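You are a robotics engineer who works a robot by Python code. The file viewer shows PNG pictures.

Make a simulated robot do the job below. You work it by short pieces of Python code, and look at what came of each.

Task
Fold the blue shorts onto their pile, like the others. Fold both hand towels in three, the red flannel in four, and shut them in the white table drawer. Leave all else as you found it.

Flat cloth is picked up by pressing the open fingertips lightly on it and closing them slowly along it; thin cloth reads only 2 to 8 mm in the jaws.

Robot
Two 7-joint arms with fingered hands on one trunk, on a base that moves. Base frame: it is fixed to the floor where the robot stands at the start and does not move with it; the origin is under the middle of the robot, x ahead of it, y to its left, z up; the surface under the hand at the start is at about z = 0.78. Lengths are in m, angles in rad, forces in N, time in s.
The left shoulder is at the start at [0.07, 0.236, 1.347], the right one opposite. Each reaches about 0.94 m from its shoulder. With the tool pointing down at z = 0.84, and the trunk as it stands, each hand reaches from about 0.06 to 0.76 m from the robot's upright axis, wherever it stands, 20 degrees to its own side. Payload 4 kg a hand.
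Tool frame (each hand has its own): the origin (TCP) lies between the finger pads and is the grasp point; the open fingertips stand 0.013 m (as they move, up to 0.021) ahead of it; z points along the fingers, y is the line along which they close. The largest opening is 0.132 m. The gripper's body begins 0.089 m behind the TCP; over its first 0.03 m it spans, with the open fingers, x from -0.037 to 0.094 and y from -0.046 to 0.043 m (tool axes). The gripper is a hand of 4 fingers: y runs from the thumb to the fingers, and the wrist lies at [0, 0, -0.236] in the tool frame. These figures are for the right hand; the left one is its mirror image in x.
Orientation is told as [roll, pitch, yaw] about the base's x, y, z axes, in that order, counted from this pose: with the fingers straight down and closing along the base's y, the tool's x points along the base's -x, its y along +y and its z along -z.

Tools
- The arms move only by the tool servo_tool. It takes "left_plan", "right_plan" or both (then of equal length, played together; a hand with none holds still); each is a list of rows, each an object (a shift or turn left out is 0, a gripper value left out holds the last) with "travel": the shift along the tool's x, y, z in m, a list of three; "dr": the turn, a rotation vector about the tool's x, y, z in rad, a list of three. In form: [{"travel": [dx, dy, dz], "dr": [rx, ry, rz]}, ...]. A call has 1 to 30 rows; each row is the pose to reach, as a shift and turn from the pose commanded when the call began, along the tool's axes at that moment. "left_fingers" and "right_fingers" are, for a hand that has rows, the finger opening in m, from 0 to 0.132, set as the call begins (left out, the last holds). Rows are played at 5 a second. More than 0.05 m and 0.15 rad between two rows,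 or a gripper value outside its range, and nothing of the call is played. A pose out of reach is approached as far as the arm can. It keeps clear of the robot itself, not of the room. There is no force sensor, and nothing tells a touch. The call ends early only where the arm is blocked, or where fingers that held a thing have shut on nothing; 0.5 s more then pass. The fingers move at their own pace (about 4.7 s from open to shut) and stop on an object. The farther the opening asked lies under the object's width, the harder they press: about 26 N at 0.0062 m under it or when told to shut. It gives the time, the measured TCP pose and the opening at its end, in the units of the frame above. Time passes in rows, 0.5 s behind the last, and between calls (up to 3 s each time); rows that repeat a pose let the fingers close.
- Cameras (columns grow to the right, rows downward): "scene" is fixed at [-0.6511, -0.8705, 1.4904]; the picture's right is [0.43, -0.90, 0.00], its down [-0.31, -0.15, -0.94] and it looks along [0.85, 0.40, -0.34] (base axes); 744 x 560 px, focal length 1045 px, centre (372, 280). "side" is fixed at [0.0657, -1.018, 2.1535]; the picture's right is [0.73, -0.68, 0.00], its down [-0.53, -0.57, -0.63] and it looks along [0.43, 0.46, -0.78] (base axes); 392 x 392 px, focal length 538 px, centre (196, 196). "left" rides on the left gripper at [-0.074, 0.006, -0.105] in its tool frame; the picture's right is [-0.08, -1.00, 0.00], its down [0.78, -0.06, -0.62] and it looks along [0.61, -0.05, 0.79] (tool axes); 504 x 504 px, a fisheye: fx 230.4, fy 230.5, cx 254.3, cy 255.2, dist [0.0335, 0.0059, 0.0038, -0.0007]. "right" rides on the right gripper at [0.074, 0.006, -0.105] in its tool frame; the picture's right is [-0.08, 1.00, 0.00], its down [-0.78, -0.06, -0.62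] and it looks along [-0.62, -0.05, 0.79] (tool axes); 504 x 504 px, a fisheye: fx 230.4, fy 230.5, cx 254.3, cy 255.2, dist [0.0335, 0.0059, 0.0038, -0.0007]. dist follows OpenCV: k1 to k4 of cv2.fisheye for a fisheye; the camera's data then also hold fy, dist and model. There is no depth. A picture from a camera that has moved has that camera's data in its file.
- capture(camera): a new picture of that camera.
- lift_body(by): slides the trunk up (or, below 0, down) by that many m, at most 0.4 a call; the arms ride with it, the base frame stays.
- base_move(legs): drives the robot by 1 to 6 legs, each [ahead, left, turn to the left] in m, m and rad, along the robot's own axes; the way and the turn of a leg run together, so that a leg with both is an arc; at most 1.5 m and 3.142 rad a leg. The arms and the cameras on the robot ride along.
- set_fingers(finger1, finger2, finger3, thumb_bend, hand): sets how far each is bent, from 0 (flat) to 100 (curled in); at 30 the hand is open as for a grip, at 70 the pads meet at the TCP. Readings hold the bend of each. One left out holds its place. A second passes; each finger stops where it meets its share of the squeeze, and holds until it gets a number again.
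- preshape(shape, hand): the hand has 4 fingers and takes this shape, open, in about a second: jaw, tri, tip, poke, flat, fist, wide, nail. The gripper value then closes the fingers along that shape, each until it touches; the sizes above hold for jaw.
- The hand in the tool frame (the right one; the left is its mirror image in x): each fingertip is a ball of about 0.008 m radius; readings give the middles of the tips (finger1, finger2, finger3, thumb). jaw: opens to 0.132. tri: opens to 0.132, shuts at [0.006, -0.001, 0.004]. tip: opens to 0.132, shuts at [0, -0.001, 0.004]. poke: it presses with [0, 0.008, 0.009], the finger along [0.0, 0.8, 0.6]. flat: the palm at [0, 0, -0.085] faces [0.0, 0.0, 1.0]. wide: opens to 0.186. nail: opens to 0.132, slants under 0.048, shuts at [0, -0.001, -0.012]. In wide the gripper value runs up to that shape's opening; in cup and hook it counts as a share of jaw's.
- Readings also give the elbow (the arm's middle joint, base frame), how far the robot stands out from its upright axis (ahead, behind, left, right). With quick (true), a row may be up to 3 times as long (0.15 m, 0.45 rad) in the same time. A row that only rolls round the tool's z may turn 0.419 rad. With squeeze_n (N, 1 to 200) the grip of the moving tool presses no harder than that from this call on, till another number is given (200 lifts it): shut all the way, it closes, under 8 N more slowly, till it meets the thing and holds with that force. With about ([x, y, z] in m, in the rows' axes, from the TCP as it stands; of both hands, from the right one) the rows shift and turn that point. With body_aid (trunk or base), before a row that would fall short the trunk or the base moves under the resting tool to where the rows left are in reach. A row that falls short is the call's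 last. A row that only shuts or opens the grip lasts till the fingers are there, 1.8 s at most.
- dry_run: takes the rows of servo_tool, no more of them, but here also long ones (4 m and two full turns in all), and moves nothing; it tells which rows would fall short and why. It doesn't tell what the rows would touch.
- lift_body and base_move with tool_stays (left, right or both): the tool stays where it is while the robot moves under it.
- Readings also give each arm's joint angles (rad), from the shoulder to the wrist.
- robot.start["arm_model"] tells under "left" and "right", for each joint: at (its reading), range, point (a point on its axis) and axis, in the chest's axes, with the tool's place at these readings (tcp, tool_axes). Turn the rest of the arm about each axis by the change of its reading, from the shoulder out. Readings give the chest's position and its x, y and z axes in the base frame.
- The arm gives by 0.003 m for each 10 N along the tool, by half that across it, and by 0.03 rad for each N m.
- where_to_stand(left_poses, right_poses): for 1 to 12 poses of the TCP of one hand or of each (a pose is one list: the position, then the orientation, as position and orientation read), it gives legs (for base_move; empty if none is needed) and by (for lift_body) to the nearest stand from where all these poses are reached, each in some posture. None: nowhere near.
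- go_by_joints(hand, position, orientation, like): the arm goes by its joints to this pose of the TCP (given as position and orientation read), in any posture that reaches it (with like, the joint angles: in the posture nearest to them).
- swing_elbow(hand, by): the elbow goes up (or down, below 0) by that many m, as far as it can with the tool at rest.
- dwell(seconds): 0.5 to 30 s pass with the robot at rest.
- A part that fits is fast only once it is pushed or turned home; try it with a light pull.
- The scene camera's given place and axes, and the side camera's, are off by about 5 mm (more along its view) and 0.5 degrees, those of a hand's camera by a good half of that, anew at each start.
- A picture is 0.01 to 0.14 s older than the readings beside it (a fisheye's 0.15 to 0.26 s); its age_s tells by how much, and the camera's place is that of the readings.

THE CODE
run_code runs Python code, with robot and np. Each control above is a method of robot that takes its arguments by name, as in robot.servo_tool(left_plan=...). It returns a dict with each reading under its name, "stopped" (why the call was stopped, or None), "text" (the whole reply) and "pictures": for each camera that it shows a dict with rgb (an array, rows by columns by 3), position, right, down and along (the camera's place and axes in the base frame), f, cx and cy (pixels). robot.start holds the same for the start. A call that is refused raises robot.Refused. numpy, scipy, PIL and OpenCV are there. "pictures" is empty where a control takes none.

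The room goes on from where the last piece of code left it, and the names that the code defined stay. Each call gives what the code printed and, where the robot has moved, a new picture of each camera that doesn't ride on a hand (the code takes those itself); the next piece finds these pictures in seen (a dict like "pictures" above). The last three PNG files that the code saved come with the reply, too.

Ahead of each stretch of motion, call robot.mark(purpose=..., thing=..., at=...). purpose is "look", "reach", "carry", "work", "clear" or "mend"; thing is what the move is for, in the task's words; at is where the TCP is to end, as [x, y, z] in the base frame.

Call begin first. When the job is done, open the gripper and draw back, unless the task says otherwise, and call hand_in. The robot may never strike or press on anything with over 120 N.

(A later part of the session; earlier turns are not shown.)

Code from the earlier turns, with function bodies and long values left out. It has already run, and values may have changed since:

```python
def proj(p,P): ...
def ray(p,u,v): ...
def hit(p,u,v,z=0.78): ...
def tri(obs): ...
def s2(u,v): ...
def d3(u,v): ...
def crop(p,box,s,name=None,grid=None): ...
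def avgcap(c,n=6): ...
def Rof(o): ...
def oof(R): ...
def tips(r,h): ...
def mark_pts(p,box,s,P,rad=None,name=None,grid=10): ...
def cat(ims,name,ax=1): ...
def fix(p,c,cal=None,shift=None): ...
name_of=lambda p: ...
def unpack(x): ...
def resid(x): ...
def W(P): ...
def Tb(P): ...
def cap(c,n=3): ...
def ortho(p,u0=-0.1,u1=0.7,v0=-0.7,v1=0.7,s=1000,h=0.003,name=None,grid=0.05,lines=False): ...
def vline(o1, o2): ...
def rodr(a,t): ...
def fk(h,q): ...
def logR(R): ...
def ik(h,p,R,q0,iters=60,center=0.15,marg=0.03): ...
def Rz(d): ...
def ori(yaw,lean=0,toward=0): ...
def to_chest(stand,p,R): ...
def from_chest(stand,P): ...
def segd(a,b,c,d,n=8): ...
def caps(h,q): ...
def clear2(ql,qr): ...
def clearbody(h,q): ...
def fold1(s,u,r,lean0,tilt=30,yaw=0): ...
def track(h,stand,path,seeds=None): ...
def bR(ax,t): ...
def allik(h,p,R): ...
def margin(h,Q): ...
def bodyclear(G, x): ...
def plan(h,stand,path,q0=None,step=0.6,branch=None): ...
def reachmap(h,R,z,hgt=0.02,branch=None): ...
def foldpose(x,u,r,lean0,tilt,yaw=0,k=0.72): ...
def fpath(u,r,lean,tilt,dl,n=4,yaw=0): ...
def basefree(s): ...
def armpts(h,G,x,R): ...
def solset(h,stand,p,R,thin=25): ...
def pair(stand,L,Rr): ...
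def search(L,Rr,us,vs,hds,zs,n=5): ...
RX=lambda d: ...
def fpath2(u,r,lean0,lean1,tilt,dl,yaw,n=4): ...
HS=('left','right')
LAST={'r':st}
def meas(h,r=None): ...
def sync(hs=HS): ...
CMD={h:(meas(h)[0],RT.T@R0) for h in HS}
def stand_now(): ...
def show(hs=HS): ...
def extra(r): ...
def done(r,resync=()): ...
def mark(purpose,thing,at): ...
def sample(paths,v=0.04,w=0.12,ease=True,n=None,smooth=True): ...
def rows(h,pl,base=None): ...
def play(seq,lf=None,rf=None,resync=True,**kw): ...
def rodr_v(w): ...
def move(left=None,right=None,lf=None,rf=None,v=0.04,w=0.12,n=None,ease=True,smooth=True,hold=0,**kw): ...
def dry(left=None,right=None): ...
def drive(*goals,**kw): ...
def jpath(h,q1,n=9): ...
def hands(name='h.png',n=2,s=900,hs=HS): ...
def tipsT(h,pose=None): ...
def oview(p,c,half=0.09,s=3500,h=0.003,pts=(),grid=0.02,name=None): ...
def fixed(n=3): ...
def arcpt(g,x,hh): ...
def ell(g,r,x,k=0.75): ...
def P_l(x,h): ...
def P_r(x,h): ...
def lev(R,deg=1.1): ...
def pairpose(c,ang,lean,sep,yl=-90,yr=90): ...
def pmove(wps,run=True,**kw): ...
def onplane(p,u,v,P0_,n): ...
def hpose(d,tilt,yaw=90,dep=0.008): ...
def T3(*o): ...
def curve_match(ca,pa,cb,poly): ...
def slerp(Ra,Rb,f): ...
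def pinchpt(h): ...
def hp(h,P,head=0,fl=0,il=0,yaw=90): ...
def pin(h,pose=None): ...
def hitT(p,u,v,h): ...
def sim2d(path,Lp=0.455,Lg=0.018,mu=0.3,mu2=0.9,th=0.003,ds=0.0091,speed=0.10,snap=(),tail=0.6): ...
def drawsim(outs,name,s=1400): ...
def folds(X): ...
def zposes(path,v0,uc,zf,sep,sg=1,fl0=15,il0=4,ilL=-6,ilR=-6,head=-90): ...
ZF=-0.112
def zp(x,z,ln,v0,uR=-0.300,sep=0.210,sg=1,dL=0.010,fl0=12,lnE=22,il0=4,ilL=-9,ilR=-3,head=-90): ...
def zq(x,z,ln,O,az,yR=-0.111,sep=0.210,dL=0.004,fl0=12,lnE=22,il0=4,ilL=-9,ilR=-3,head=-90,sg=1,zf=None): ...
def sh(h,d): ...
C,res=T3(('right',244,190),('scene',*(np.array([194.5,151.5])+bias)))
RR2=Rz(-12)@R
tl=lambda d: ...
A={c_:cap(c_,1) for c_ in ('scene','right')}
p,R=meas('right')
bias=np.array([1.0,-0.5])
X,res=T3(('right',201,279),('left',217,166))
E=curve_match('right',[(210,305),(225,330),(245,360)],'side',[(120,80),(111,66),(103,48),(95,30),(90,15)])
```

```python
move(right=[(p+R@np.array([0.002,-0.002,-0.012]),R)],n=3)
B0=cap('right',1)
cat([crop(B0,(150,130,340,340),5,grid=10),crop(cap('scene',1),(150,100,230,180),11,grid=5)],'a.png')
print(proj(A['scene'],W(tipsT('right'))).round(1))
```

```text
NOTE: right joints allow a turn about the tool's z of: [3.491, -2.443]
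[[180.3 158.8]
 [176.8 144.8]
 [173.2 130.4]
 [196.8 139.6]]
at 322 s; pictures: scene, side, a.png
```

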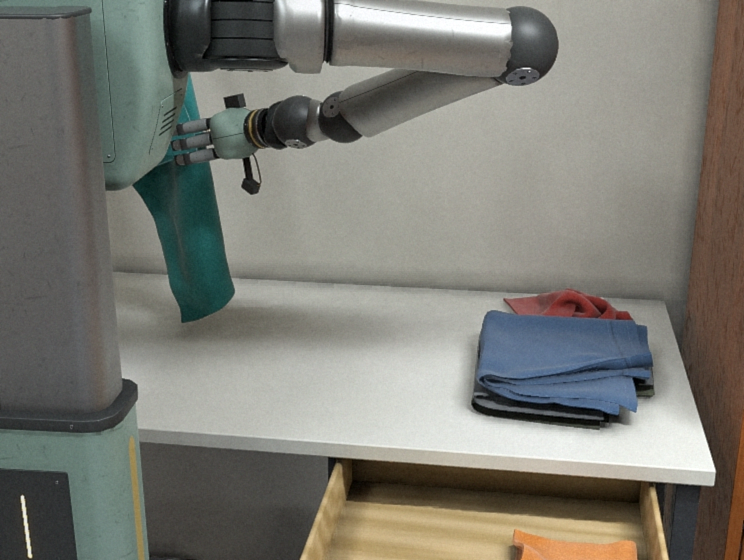

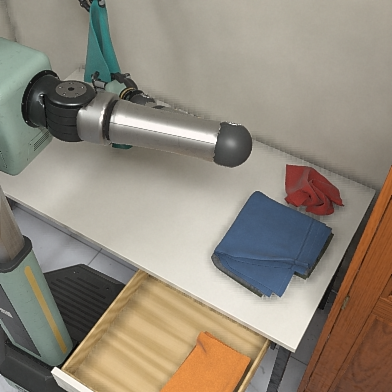

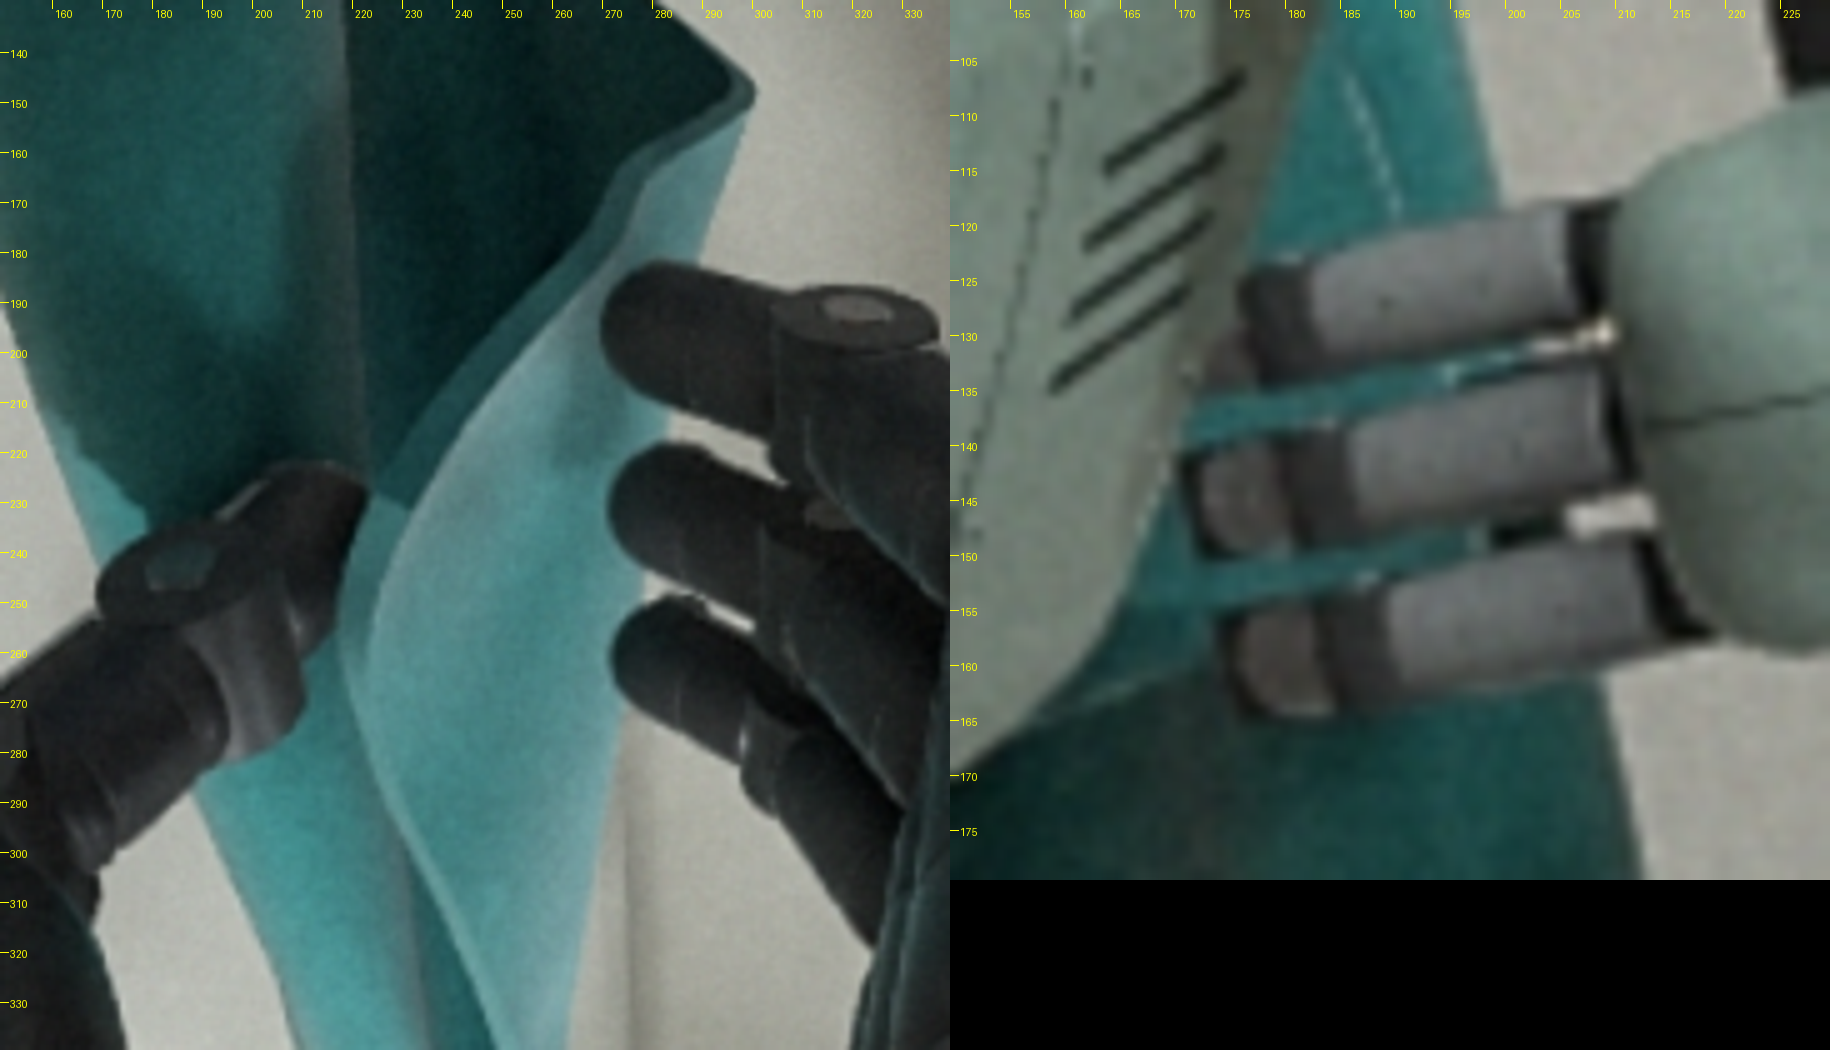

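```python
done(robot.set_fingers(finger1=60,finger2=74,finger3=60,thumb_bend=71,hand='right'))
print(LAST['r']['right_bend'],np.round(LAST['r']['right_fingertips'],4)[[1,3]])
A={c_:cap(c_,1) for c_ in ('scene','right')}
cat([crop(A['right'],(150,130,340,340),5,grid=10),crop(A['scene'],(150,100,230,180),11,grid=5)],'a.png')
OFF={h:pinchpt(h) for h in HS}
a=pin('left'); b=pin('right'); print(a,b,np.linalg.norm(a-b))
```

```text
[60.0, 70.0, 60.0, 70.0] [[ 0.      0.0083  0.0027]
 [ 0.0002 -0.0111  0.0039]]
[0.36   0.2097 0.5552] [0.3113 0.1862 0.3478] 0.21427173553963294
at 326 s; pictures: scene, side, a.png
```

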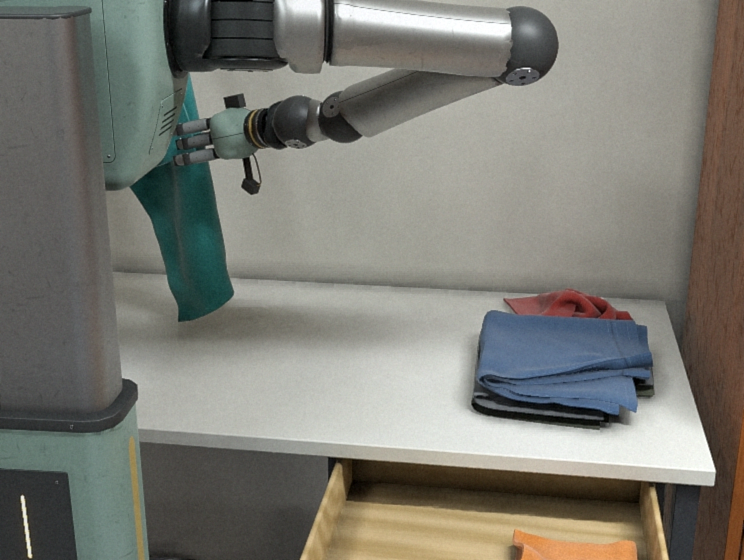

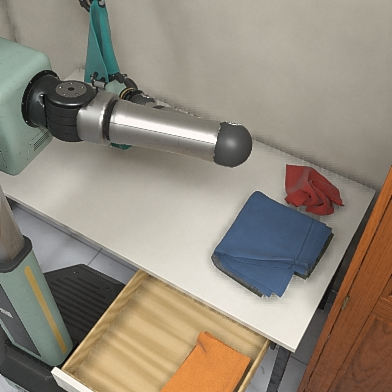

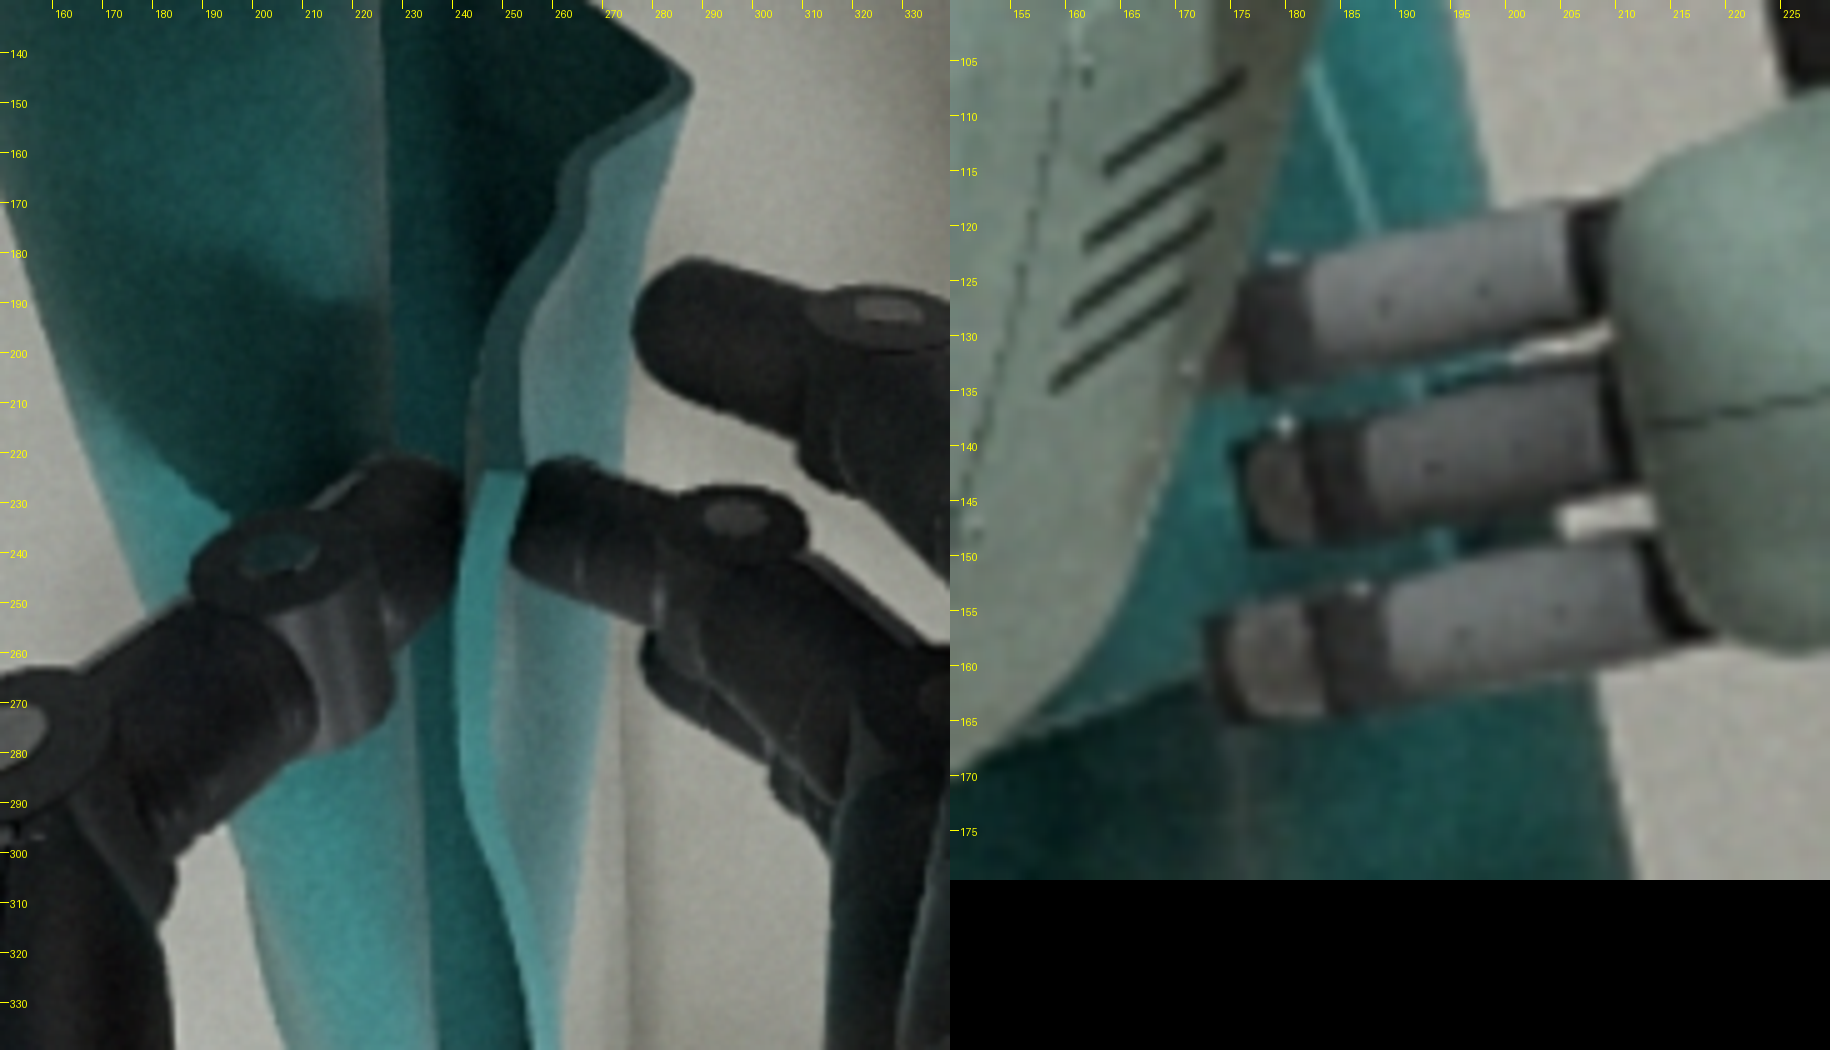

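```python
hd=stand_now()[2]; st=np.array([*stand_now()[:2],0]); SEP=0.216
ey=Rz(hd)@np.array([0,1.,0]); cE=st+Rz(hd)@np.array([0.45,0,0])+np.array([0,0,0.49])
aE=cE+ey*SEP/2
RLe=hp('left',aE,hd,14,4)[1]; RRe=hp('right',aE,hd,14,4)[1]
d0=(b-a)/np.linalg.norm(b-a); d1=-ey; L0=np.linalg.norm(a-b)
PL=[];PR=[]
for f in (0.25,0.5,0.75,1.0):
    om=np.arccos(d0@d1); d=(np.sin((1-f)*om)*d0+np.sin(f*om)*d1)/np.sin(om)
    aa=a+(aE-a)*f; bb=aa+d*((L0+(SEP-L0)*f)-0.012*np.sin(np.pi*f))
    Rl_=slerp(CMD['left'][1],RLe,f); Rr_=slerp(CMD['right'][1],RRe,f)
    PL.append((aa-Rl_@OFF['left'],Rl_)); PR.append((bb-Rr_@OFF['right'],Rr_)); print(aa.round(3),bb.round(3))
r=dry(PL,PR)
assert 'every row is in reach' in (r if isinstance(r,str) else r['text'])
mark('work','teal hand towel (spread by two corners)',PR[-1][0])
move(left=PL,right=PR,v=0.03,w=0.11)
show()
print(np.round(LAST['r']['left_fingertips'],4)[[1,3]],np.round(LAST['r']['right_fingertips'],4)[[1,3]])
A={c_:cap(c_,1) for c_ in ('scene','side','left','right')}
cat([crop(A['left'],(0,0,504,504),2,grid=50).resize((940,940)),crop(A['right'],(0,0,504,504),2,grid=50).resize((940,940))],'b.png')
```

```text
[0.355 0.245 0.539] [0.317 0.15  0.36 ]
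[0.35  0.279 0.523] [0.326 0.128 0.39 ]
[0.345 0.314 0.506] [0.337 0.12  0.434]
[0.34  0.349 0.49 ] [0.351 0.133 0.49 ]
NOTE: right hand would fall short: row 1, 2 (row 1: joint 4, 5 at its end (1 is at the shoulder); short by 0.01 m and 0.087 rad; another posture of the arm reaches the last pose; with body_aid the robot looks for a place from which the rows are in reach) | left fingertips at the last pose, as now bent (base frame): [[0.673, 0.277, 1.261], [0.695, 0.26, 1.268], [0.688, 0.233, 1.264], [0.712, 0.266, 1.272]] | right fingertips at the last pose, as now bent (base frame): [[0.759, 0.028, 1.26], [0.766, 0.055, 1.268], [0.743, 0.072, 1.262], [0.784, 0.061, 1.272]]
Traceback (most recent call last):
  File "code146", line 13, in <module>
    assert 'every row is in reach' in (r if isinstance(r,str) else r['text'])
           ^^^^^^^^^^^^^^^^^^^^^^^^^^^^^^^^^^^^^^^^^^^^^^^^^^^^^^^^^^^^^^^^^^
AssertionError
at 328 s; pictures: scene, side
```

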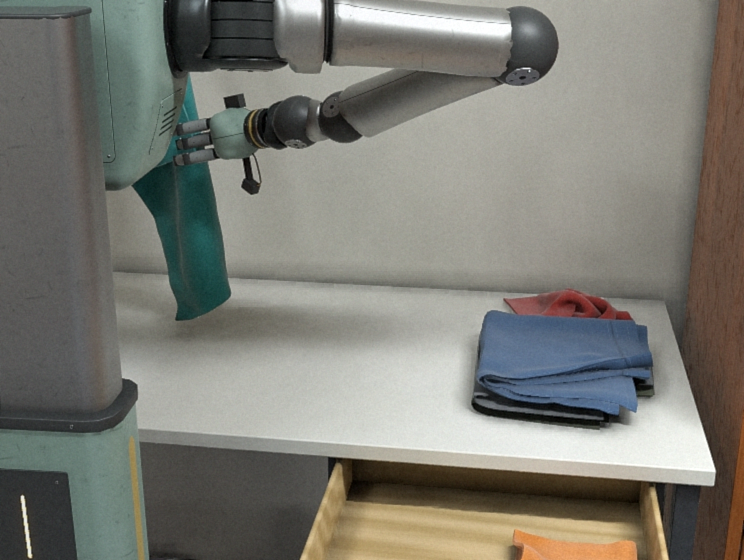

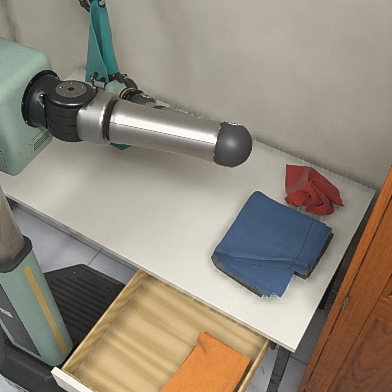

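```python
cE=st+Rz(hd)@np.array([0.47,0,0])+np.array([0,0,0.49]); aE=cE+ey*SEP/2
Rvia=ori(92,62,88)
PL=[];PR=[]
for f in (0.25,0.5,0.75,1.0):
    om=np.arccos(d0@d1); d=(np.sin((1-f)*om)*d0+np.sin(f*om)*d1)/np.sin(om)
    aa=a+(aE-a)*f+np.array([0.03*np.sin(np.pi*f),0,0]); bb=aa+d*((L0+(SEP-L0)*f)-0.012*np.sin(np.pi*f))
    Rl_=slerp(CMD['left'][1],RLe,f); Rr_=slerp(Rvia,RRe,(f-0.25)/0.75)
    PL.append((aa-Rl_@OFF['left'],Rl_)); PR.append((bb-Rr_@OFF['right'],Rr_)); print(aa.round(3),bb.round(3))
r=dry(PL,PR)
assert 'every row is in reach' in (r if isinstance(r,str) else r['text'])
mark('work','teal hand towel (spread by two corners)',PR[-1][0])
move(left=PL,right=PR,v=0.03,w=0.11)
show()
print(np.round(LAST['r']['left_fingertips'],4)[[1,3]],np.round(LAST['r']['right_fingertips'],4)[[1,3]])
A={c_:cap(c_,1) for c_ in ('scene','side','left','right')}
cat([crop(A['left'],(0,0,504,504),2,grid=50).resize((940,940)),crop(A['right'],(0,0,504,504),2,grid=50).resize((940,940))],'b.png')
```

```text
[0.381 0.245 0.539] [0.343 0.15  0.36 ]
[0.39  0.28  0.523] [0.366 0.128 0.39 ]
[0.382 0.315 0.506] [0.373 0.121 0.434]
[0.36 0.35 0.49] [0.371 0.134 0.49 ]
NOTE: every row is in reach | left fingertips at the last pose, as now bent (base frame): [[0.692, 0.283, 1.261], [0.713, 0.267, 1.268], [0.706, 0.24, 1.264], [0.731, 0.273, 1.272]] | right fingertips at the last pose, as now bent (base frame): [[0.778, 0.035, 1.26], [0.785, 0.062, 1.268], [0.762, 0.078, 1.263], [0.802, 0.068, 1.272]]
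NOTE: left joints allow a turn about the tool's z of: [2.967, -2.967] | right joints allow a turn about the tool's z of: [2.967, -2.967]
left p [0.3585 0.3517 0.4933] err [0.0001 0.0005 0.0001] aerr 0.003 w 0.0271 q [ 2.5   0.56 -1.94  2.1  -1.21  0.5  -0.02] elb [0.14 0.63 0.81]
right p [0.3682 0.1339 0.4929] err [-0.0001 -0.      0.    ] aerr 0.001 w 0.0276 q [ 2.46  0.57 -1.89  2.1  -1.25  0.49 -0.03] elb [ 0.18 -0.16  0.81]
stand [-0.104  0.22   2.751  1.352] t 333.3
[[ 0.0002  0.0071  0.0026]
 [-0.0003 -0.0112  0.0041]] [[ 0.      0.0083  0.0027]
 [ 0.0002 -0.0111  0.0039]]
at 334 s; pictures: scene, side, b.png
```

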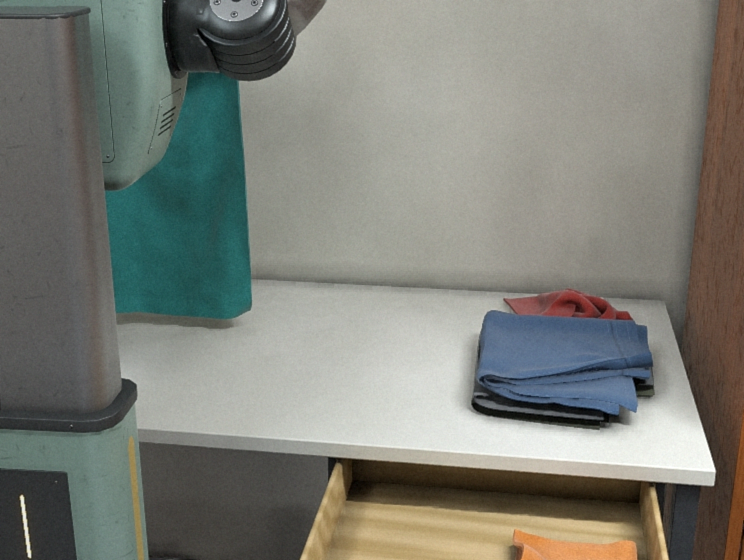

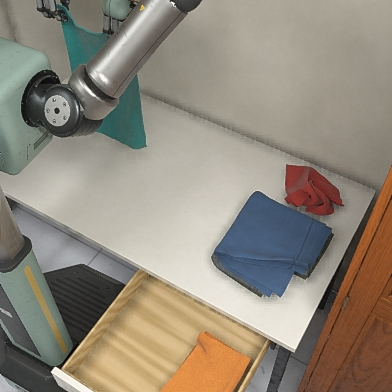

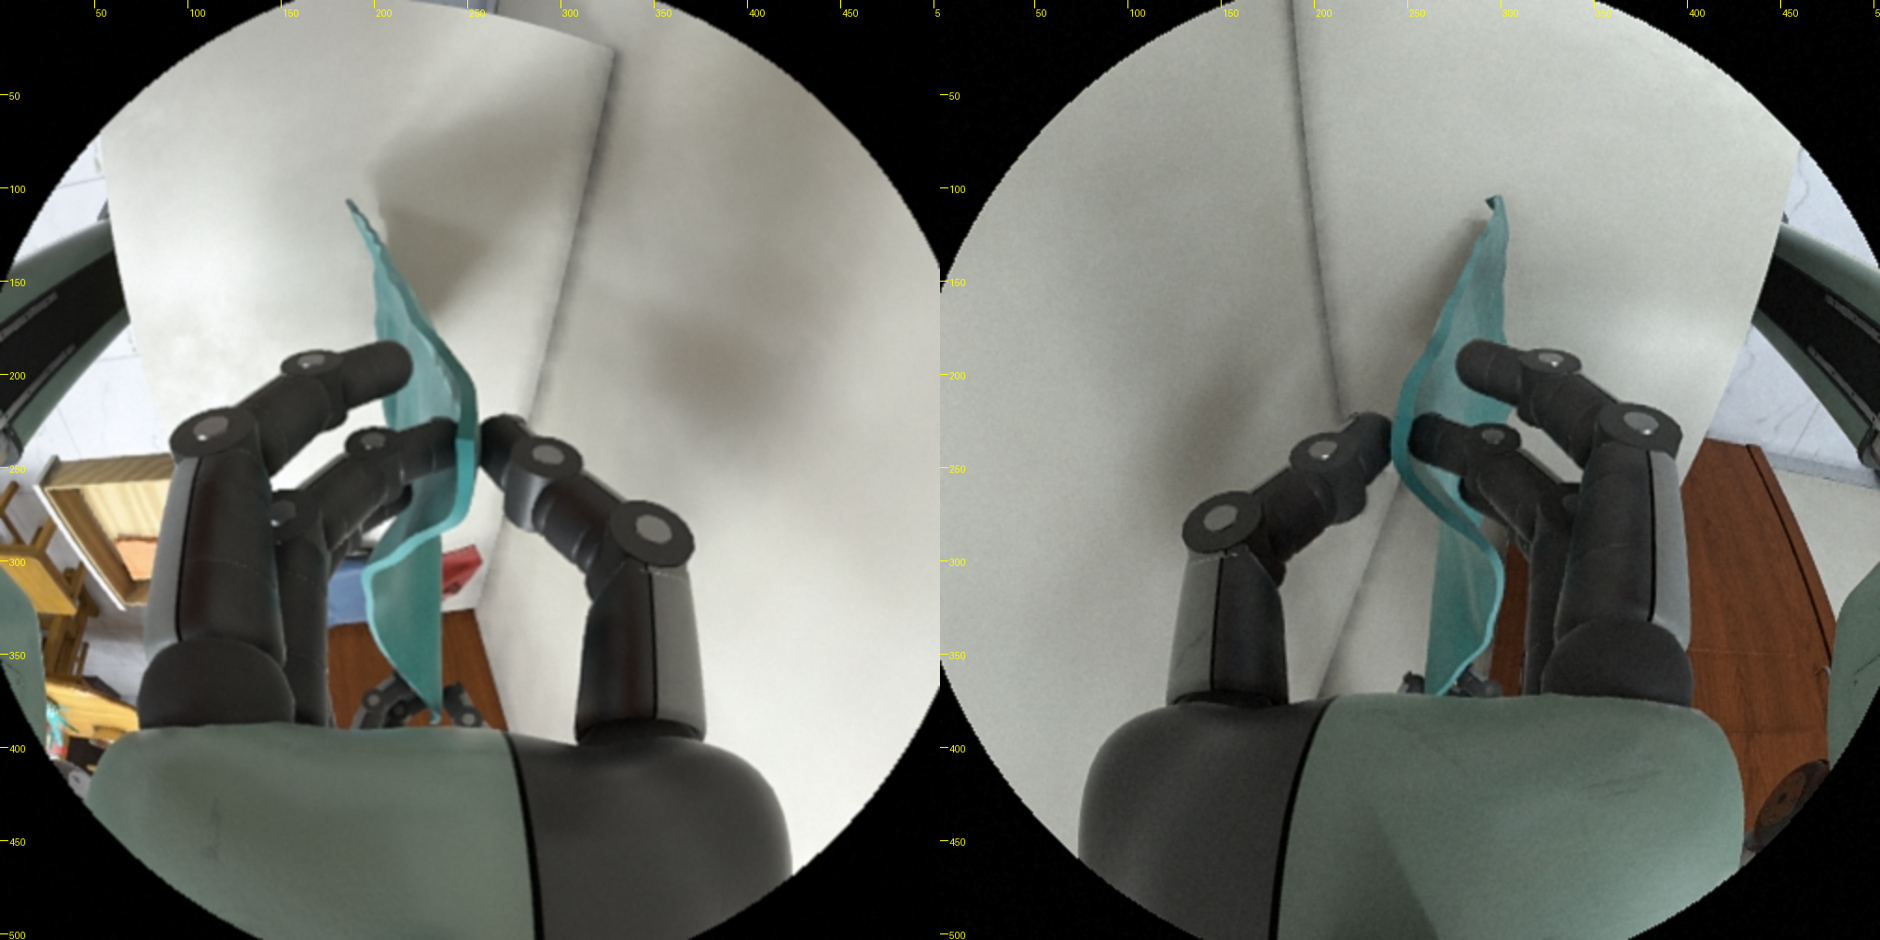

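```python
print('RB',T3(('scene',251,309),('side',146,147),('right',295,107)))
print('LB',hitT(A['left'],186,107,0.025))
print('top mid',T3(('left',196,310),('right',300,305)))
OFF={h:pinchpt(h) for h in HS}
Lp=0.465
pth=[(-0.003,Lp+0.008,0),(0.03,Lp-0.012,0),(0.175,Lp-0.14,0),(0.085,Lp-0.18,0),(0.0,Lp-0.315,0),(0.064,Lp-0.355,10),(0.132,0.033,22)]
for vs in (0.20,0.25,0.29):
    st_=(-0.2,vs,-90,1.35)
    Z=[zq(*q,(-0.19,-0.16),-90,yR=-0.115,sep=0.232,dL=0,fl0=8,sg=-1,ilL=-9,ilR=-3) for q in pth]
    print(vs,[pair(st_,*z)[:4] if pair(st_,*z) else None for z in (Z[0],Z[2],Z[4],Z[6])])
    for k,h in enumerate(('left','right')):
        b_,qs=plan(h,st_,[z[k] for z in Z],branch='up'); print(h,round(b_,2),qs[[0,2,4,6]].round(1).tolist() if qs is not None else None)
```

```text
RB (array([0.381, 0.114, 0.037]), array([0.0012, 0.0021, 0.0012]))
LB [0.315 0.37  0.025]
top mid (array([0.328, 0.24 , 0.457]), array([0.0018, 0.0018]))
0.2 [None, (0.41, 0.45, 0.41, 0.15), (0.38, 0.39, 0.43, 0.13), (0.28, 0.32, 0.31, 0.09)]
left -1 None
right -2.0 [[2.1, 0.6, -1.7, 2.5, -1.3, 0.3, 0.3], [1.9, 0.4, -2.2, 1.8, -1.0, 0.0, -0.2], [1.3, 0.4, -2.1, 2.0, -1.0, -0.6, -0.0], [1.1, -0.2, 2.6, 0.4, 0.9, 0.9, 1.0]]
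0.25 [(0.15, 0.15, 0.17, 0.15), (0.43, 0.43, 0.45, 0.15), (0.39, 0.42, 0.46, 0.13), None]
left -1 None
right -1 None
0.29 [(0.27, 0.27, 0.29, 0.15), (0.43, 0.44, 0.43, 0.15), (0.39, 0.42, 0.47, 0.13), None]
left -1 None
right -1 None
at 334 s; pictures: none, as the robot has not moved
```

```python
res=[]
for vs in (0.19,0.22,0.25):
  for tr in (1.35,1.29):
    for fl0,lnE in ((0,16),(-6,16),(6,16),(0,10)):
        st_=(-0.2,vs,-90,tr)
        pt=[(x,z,ln*lnE/22) for x,z,ln in pth]+[(0.185,0.04,lnE)]
        Z=[zq(*q,(-0.19,-0.16),-90,yR=-0.115,sep=0.232,dL=0,fl0=fl0,lnE=lnE,sg=-1,ilL=-9,ilR=-3) for q in pt]
        sc=[round(plan(h,st_,[z[k] for z in Z],branch='up',step=0.8)[0],2) for k,h in enumerate(('left','right'))]
        print(vs,tr,fl0,lnE,sc)
```

```text
0.19 1.35 0 16 [-2.0, -2.0]
0.19 1.35 -6 16 [-2.0, -2.0]
0.19 1.35 6 16 [-1, -2.0]
0.19 1.35 0 10 [0.06, 0.08]
0.19 1.29 0 16 [0.1, 0.13]
0.19 1.29 -6 16 [0.18, 0.2]
0.19 1.29 6 16 [0.02, 0.05]
0.19 1.29 0 10 [0.1, 0.13]
0.22 1.35 0 16 [-1, -1]
0.22 1.35 -6 16 [-1, -1]
0.22 1.35 6 16 [-1, -1]
0.22 1.35 0 10 [-2.0, -2.0]
0.22 1.29 0 16 [-2.0, -2.0]
0.22 1.29 -6 16 [-2.0, -2.0]
0.22 1.29 6 16 [-2.0, -2.0]
0.22 1.29 0 10 [0.19, 0.22]
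0.25 1.35 0 16 [-1, -1]
0.25 1.35 -6 16 [-1, -1]
0.25 1.35 6 16 [-1, -1]
0.25 1.35 0 10 [-1, -1]
0.25 1.29 0 16 [-1, -1]
0.25 1.29 -6 16 [-1, -1]
0.25 1.29 6 16 [-1, -1]
0.25 1.29 0 10 [-2.0, -2.0]
at 334 s; pictures: none, as the robot has not moved
```

```python
for vs,tr in ((0.19,1.26),(0.205,1.26),(0.22,1.26),(0.205,1.23),(0.22,1.22),(0.18,1.28)):
    for fl0,lnE in ((-6,16),(-10,18)):
        st_=(-0.2,vs,-90,tr)
        pt=[(x,z,ln*lnE/22) for x,z,ln in pth]+[(0.185,0.04,lnE)]
        Z=[zq(*q,(-0.19,-0.16),-90,yR=-0.115,sep=0.232,dL=0,fl0=fl0,lnE=lnE,sg=-1,ilL=-9,ilR=-3) for q in pt]
        sc=[round(plan(h,st_,[z[k] for z in Z],branch='up',step=0.8)[0],2) for k,h in enumerate(('left','right'))]
        print(vs,tr,fl0,lnE,sc)
```

```text
0.19 1.26 -6 16 [0.21, 0.22]
0.19 1.26 -10 18 [0.21, 0.28]
0.205 1.26 -6 16 [0.21, 0.27]
0.205 1.26 -10 18 [0.04, 0.21]
0.22 1.26 -6 16 [-2.0, 0.15]
0.22 1.26 -10 18 [-2.0, -2.0]
0.205 1.23 -6 16 [0.22, 0.29]
0.205 1.23 -10 18 [0.19, 0.27]
0.22 1.22 -6 16 [0.2, 0.27]
0.22 1.22 -10 18 [0.06, 0.21]
0.18 1.28 -6 16 [0.16, 0.18]
0.18 1.28 -10 18 [0.2, 0.23]
at 334 s; pictures: none, as the robot has not moved
```

```python
mark('carry','teal hand towel to the drawer',(-0.2,-0.28,0.40))
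drive((-0.2,0.19,-90))
show()
A={c_:cap(c_,1) for c_ in ('scene','side','left','right')}
cat([crop(A['left'],(60,40,340,330),3,grid=20),crop(A['right'],(170,40,450,330),3,grid=20)],'a.png')
cat([crop(A['side'],(40,150,290,392),4,grid=20),crop(A['scene'],(370,0,540,560),2,grid=20)],'b.png')
print(np.round(LAST['r']['left_fingertips'],4)[[1,3]],np.round(LAST['r']['right_fingertips'],4)[[1,3]])
```

```text
left p [-0.0962 -0.2812  0.493 ] err [0. 0. 0.] aerr 0.0 w 0.0271 q [ 2.5   0.56 -1.94  2.1  -1.21  0.5  -0.02] elb [ 0.19 -0.08  0.81]
right p [-0.314  -0.2793  0.4928] err [0. 0. 0.] aerr 0.0 w 0.0276 q [ 2.46  0.56 -1.89  2.1  -1.25  0.49 -0.03] elb [-0.6  -0.08  0.81]
stand [ -0.202   0.192 -90.583   1.352] t 339.1
[[ 0.0002  0.0071  0.0026]
 [-0.0003 -0.0112  0.0041]] [[ 0.      0.0083  0.0027]
 [ 0.0002 -0.0111  0.0039]]
at 340 s; pictures: scene, side, a.png, b.png
```

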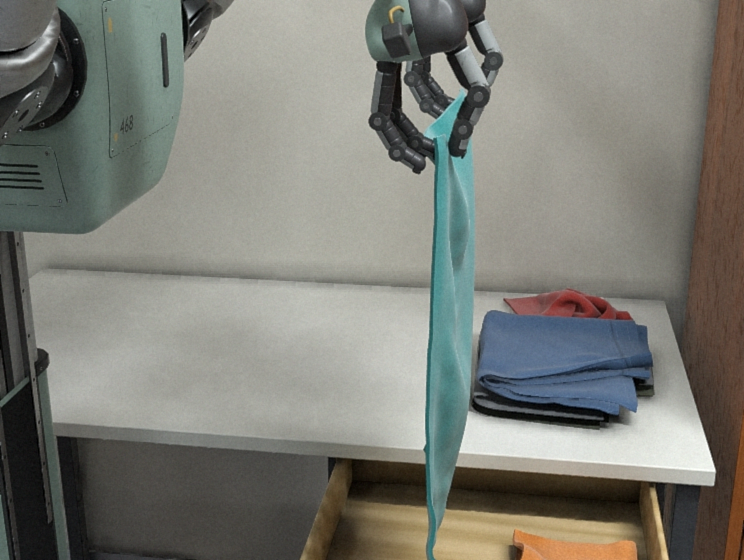

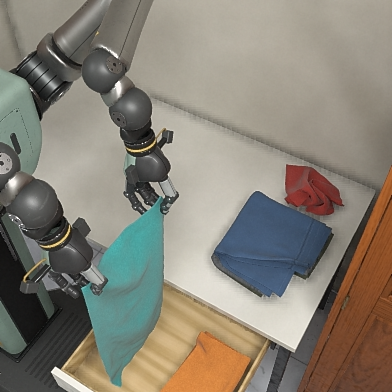

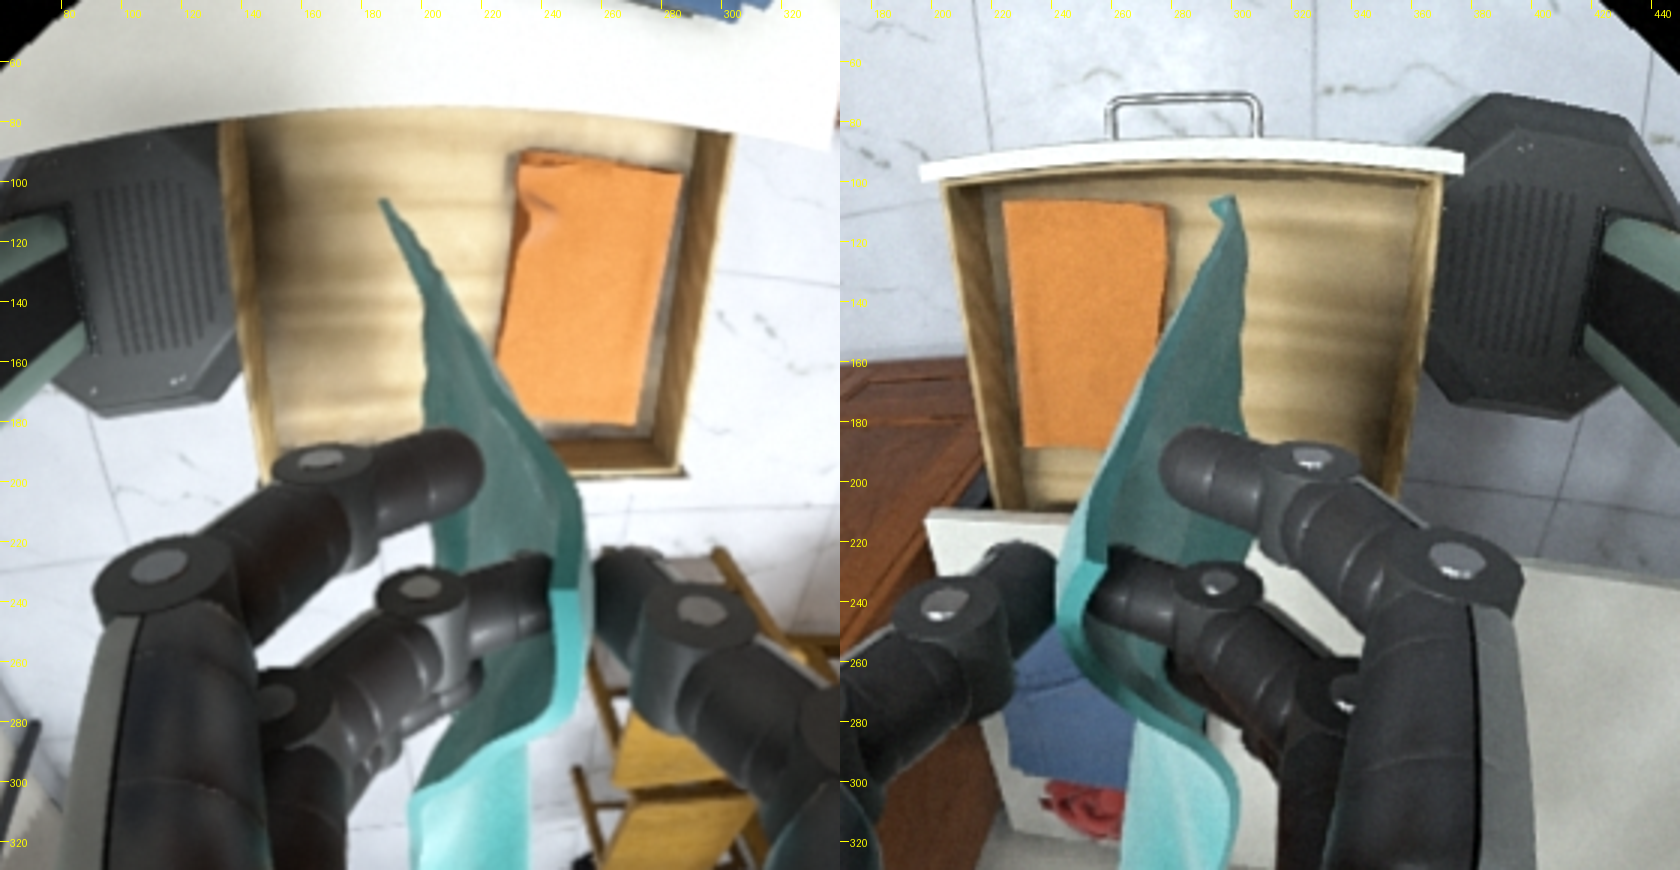

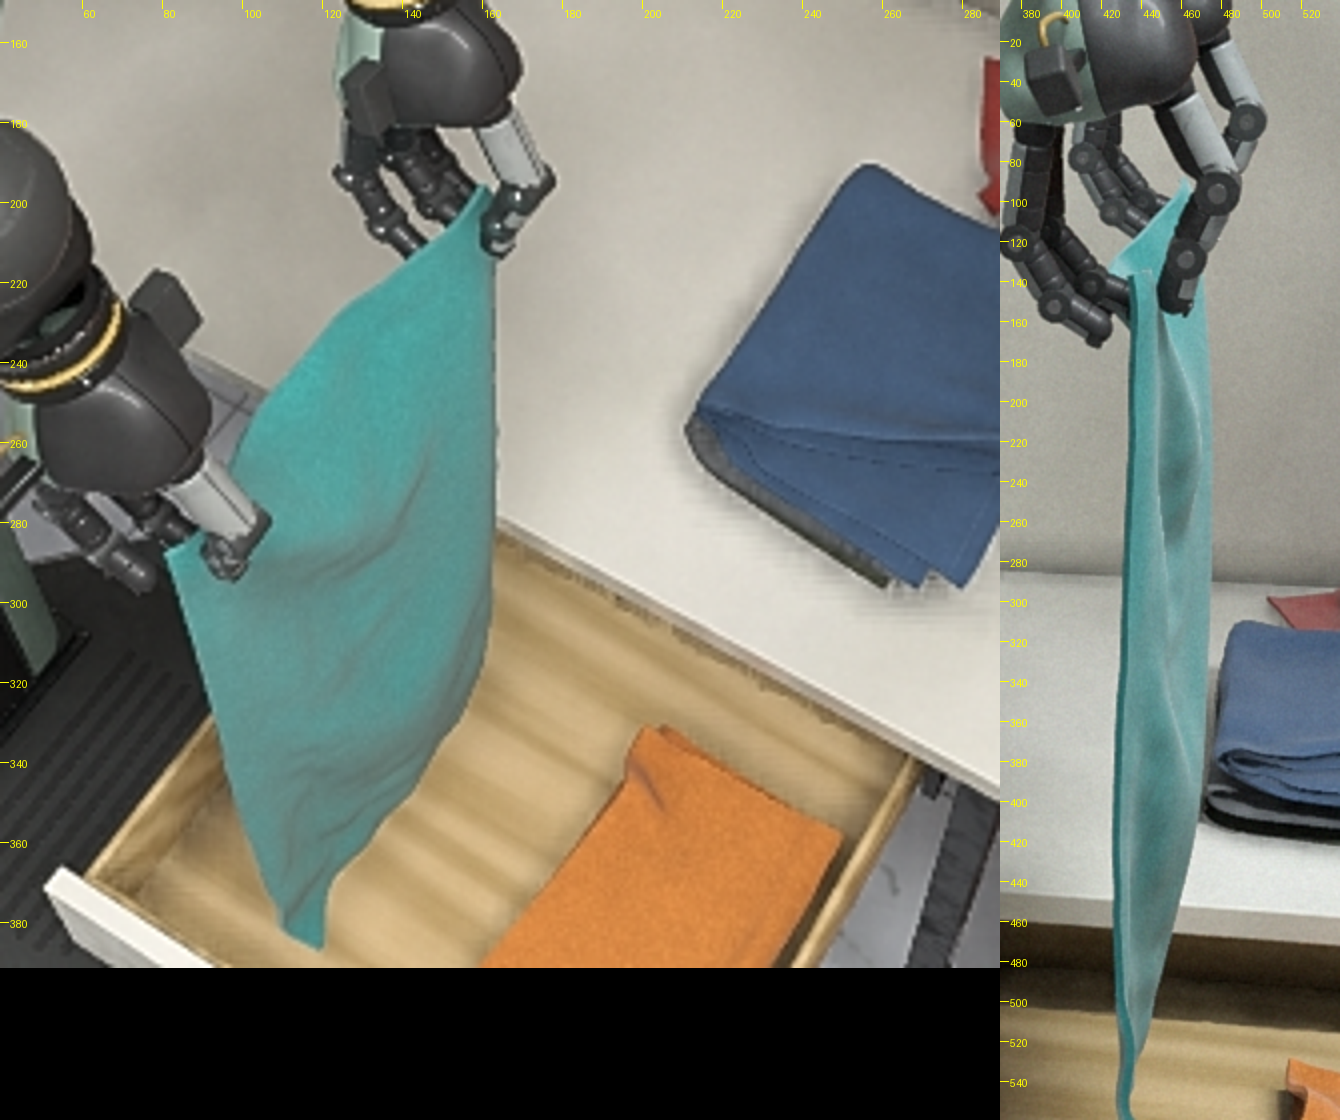

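```python
print('RB',T3(('right',290,107),('side',120,386)),T3(('right',297,105),('side',110,382)))
print('LB',T3(('left',187,106),('scene',425,447)))
print('bottom',curve_match('side',[(122,371),(135,355),(148,338),(158,322)],'scene',[(432,545),(440,522),(450,490),(457,468)]))
print('RT',T3(('right',245,227),('scene',437,137)),T3(('right',245,227),('side',82,287)),'LT',T3(('left',247,235),('scene',463,89)),T3(('left',247,235),('side',160,195)))
OFF={h:pinchpt(h) for h in HS}; print(pin('left'),pin('right'))
p_,R_=meas('left'); print('top',curve_match('left',[(245,275),(225,290),(197,305)],'side',[(160,195),(150,208),(125,225),(105,248),(97,268)]))
```

```text
RB (array([-0.337, -0.301,  0.06 ]), array([0.0001, 0.0001])) (array([-0.346, -0.283,  0.087]), array([0.0018, 0.0018]))
LB (array([-0.073, -0.241,  0.042]), array([0.0004, 0.0004]))
bottom [[-0.3   -0.276  0.046  0.003]
 [-0.237 -0.269  0.004  0.001]
 [-0.185 -0.276  0.016  0.   ]
 [-0.148 -0.288  0.059  0.001]]
RT (array([-0.333, -0.272,  0.508]), array([0.0015, 0.0015])) (array([-0.331, -0.273,  0.51 ]), array([0.0023, 0.0023])) LT (array([-0.08 , -0.276,  0.51 ]), array([0.001, 0.001])) (array([-0.079, -0.275,  0.511]), array([0.0001, 0.0001]))
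[-0.0964 -0.2839  0.4902] [-0.3138 -0.2815  0.4899]
top [[-0.105 -0.275  0.51   0.   ]
 [-0.129 -0.266  0.5    0.   ]
 [-0.159 -0.246  0.486  0.   ]]
at 340 s; pictures: none, as the robot has not moved
```

```python
Lp=0.45; O2=(-0.188,-0.160)
kw=dict(yR=-0.115,sep=0.230,dL=0,fl0=-6,lnE=17,sg=-1,ilL=-10,ilR=-3)
mark('work','teal hand towel (fold in three into the drawer)',(-0.303,-0.29,-0.075))
done(robot.lift_body(by=-0.092),HS); show()
Z0=[zq(0.06,Lp+0.035,0,O2,-93,head=-93,**kw),zq(-0.003,Lp+0.012,0,O2,-95,head=-95,**kw)]
Z1=[zq(0.03,Lp-0.012,0,O2,-95,head=-95,**kw),zq(0.176,Lp-0.140,0,O2,-90,head=-90,**kw)]
rest=[zq(*q,O2,-90,head=-90,**kw) for q in [(0.085,Lp-0.18,0),(0.0,Lp-0.305,0),(0.064,Lp-0.35,8),(0.13,0.033,17),(0.17,0.045,17)]]
r=dry([z[0] for z in Z0+Z1+rest],[z[1] for z in Z0+Z1+rest])
assert 'every row is in reach' in (r if isinstance(r,str) else r['text'])
move(left=[z[0] for z in Z0],right=[z[1] for z in Z0],v=0.016,w=0.05)
move(left=[z[0] for z in Z1],right=[z[1] for z in Z1],v=0.016)
show()
print(np.round(LAST['r']['left_fingertips'],4)[[1,3]],np.round(LAST['r']['right_fingertips'],4)[[1,3]])
A={c_:cap(c_,1) for c_ in ('scene','side','left','right')}
cat([crop(A['left'],(80,20,380,320),3,grid=20),crop(A['right'],(140,20,440,320),3,grid=20)],'a.png')
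cat([ortho(A['left'],-0.4,0.02,-0.45,-0.08,2200,ZF+0.003),ortho(A['right'],-0.4,0.02,-0.45,-0.08,2200,ZF+0.003)],'b.png')
```

```text
left p [-0.0967 -0.28    0.4024] err [0. 0. 0.] aerr 0.0 w 0.0271 q [ 2.5   0.56 -1.93  2.1  -1.21  0.5  -0.02] elb [ 0.19 -0.08  0.72]
right p [-0.3144 -0.2786  0.4018] err [0. 0. 0.] aerr 0.0 w 0.0276 q [ 2.46  0.56 -1.9   2.1  -1.25  0.49 -0.03] elb [-0.6  -0.08  0.72]
stand [ -0.202   0.192 -90.469   1.26 ] t 342.2
NOTE: every row is in reach | left fingertips at the last pose, as now bent (base frame): [[0.515, -0.477, 0.722], [0.497, -0.499, 0.715], [0.47, -0.488, 0.714], [0.502, -0.515, 0.708]] | right fingertips at the last pose, as now bent (base frame): [[0.251, -0.555, 0.719], [0.277, -0.564, 0.715], [0.294, -0.541, 0.716], [0.282, -0.581, 0.709]]
NOTE: left joints allow a turn about the tool's z of: [2.967, -2.967] | right joints allow a turn about the tool's z of: [2.618, -3.316]
NOTE: left joints allow a turn about the tool's z of: [2.793, -3.316] | right joints allow a turn about the tool's z of: [3.316, -2.967]
left p [-0.0727 -0.3337  0.2006] err [ 0.      0.0002 -0.0003] aerr 0.0 w 0.0271 q [ 2.05  0.44 -2.18  1.74 -1.07  0.48 -0.3 ] elb [ 0.15 -0.18  0.62]
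right p [-0.3028 -0.3349  0.2016] err [0.0001 0.     0.0001] aerr 0.003 w 0.0276 q [ 2.05  0.35 -2.17  1.7  -1.05  0.51 -0.24] elb [-0.53 -0.18  0.62]
stand [ -0.202   0.192 -90.469   1.259] t 350.7
[[ 0.0002  0.0071  0.0026]
 [-0.0003 -0.0112  0.0041]] [[ 0.      0.0083  0.0027]
 [ 0.0002 -0.0111  0.0039]]
at 352 s; pictures: scene, side, a.png, b.png
```

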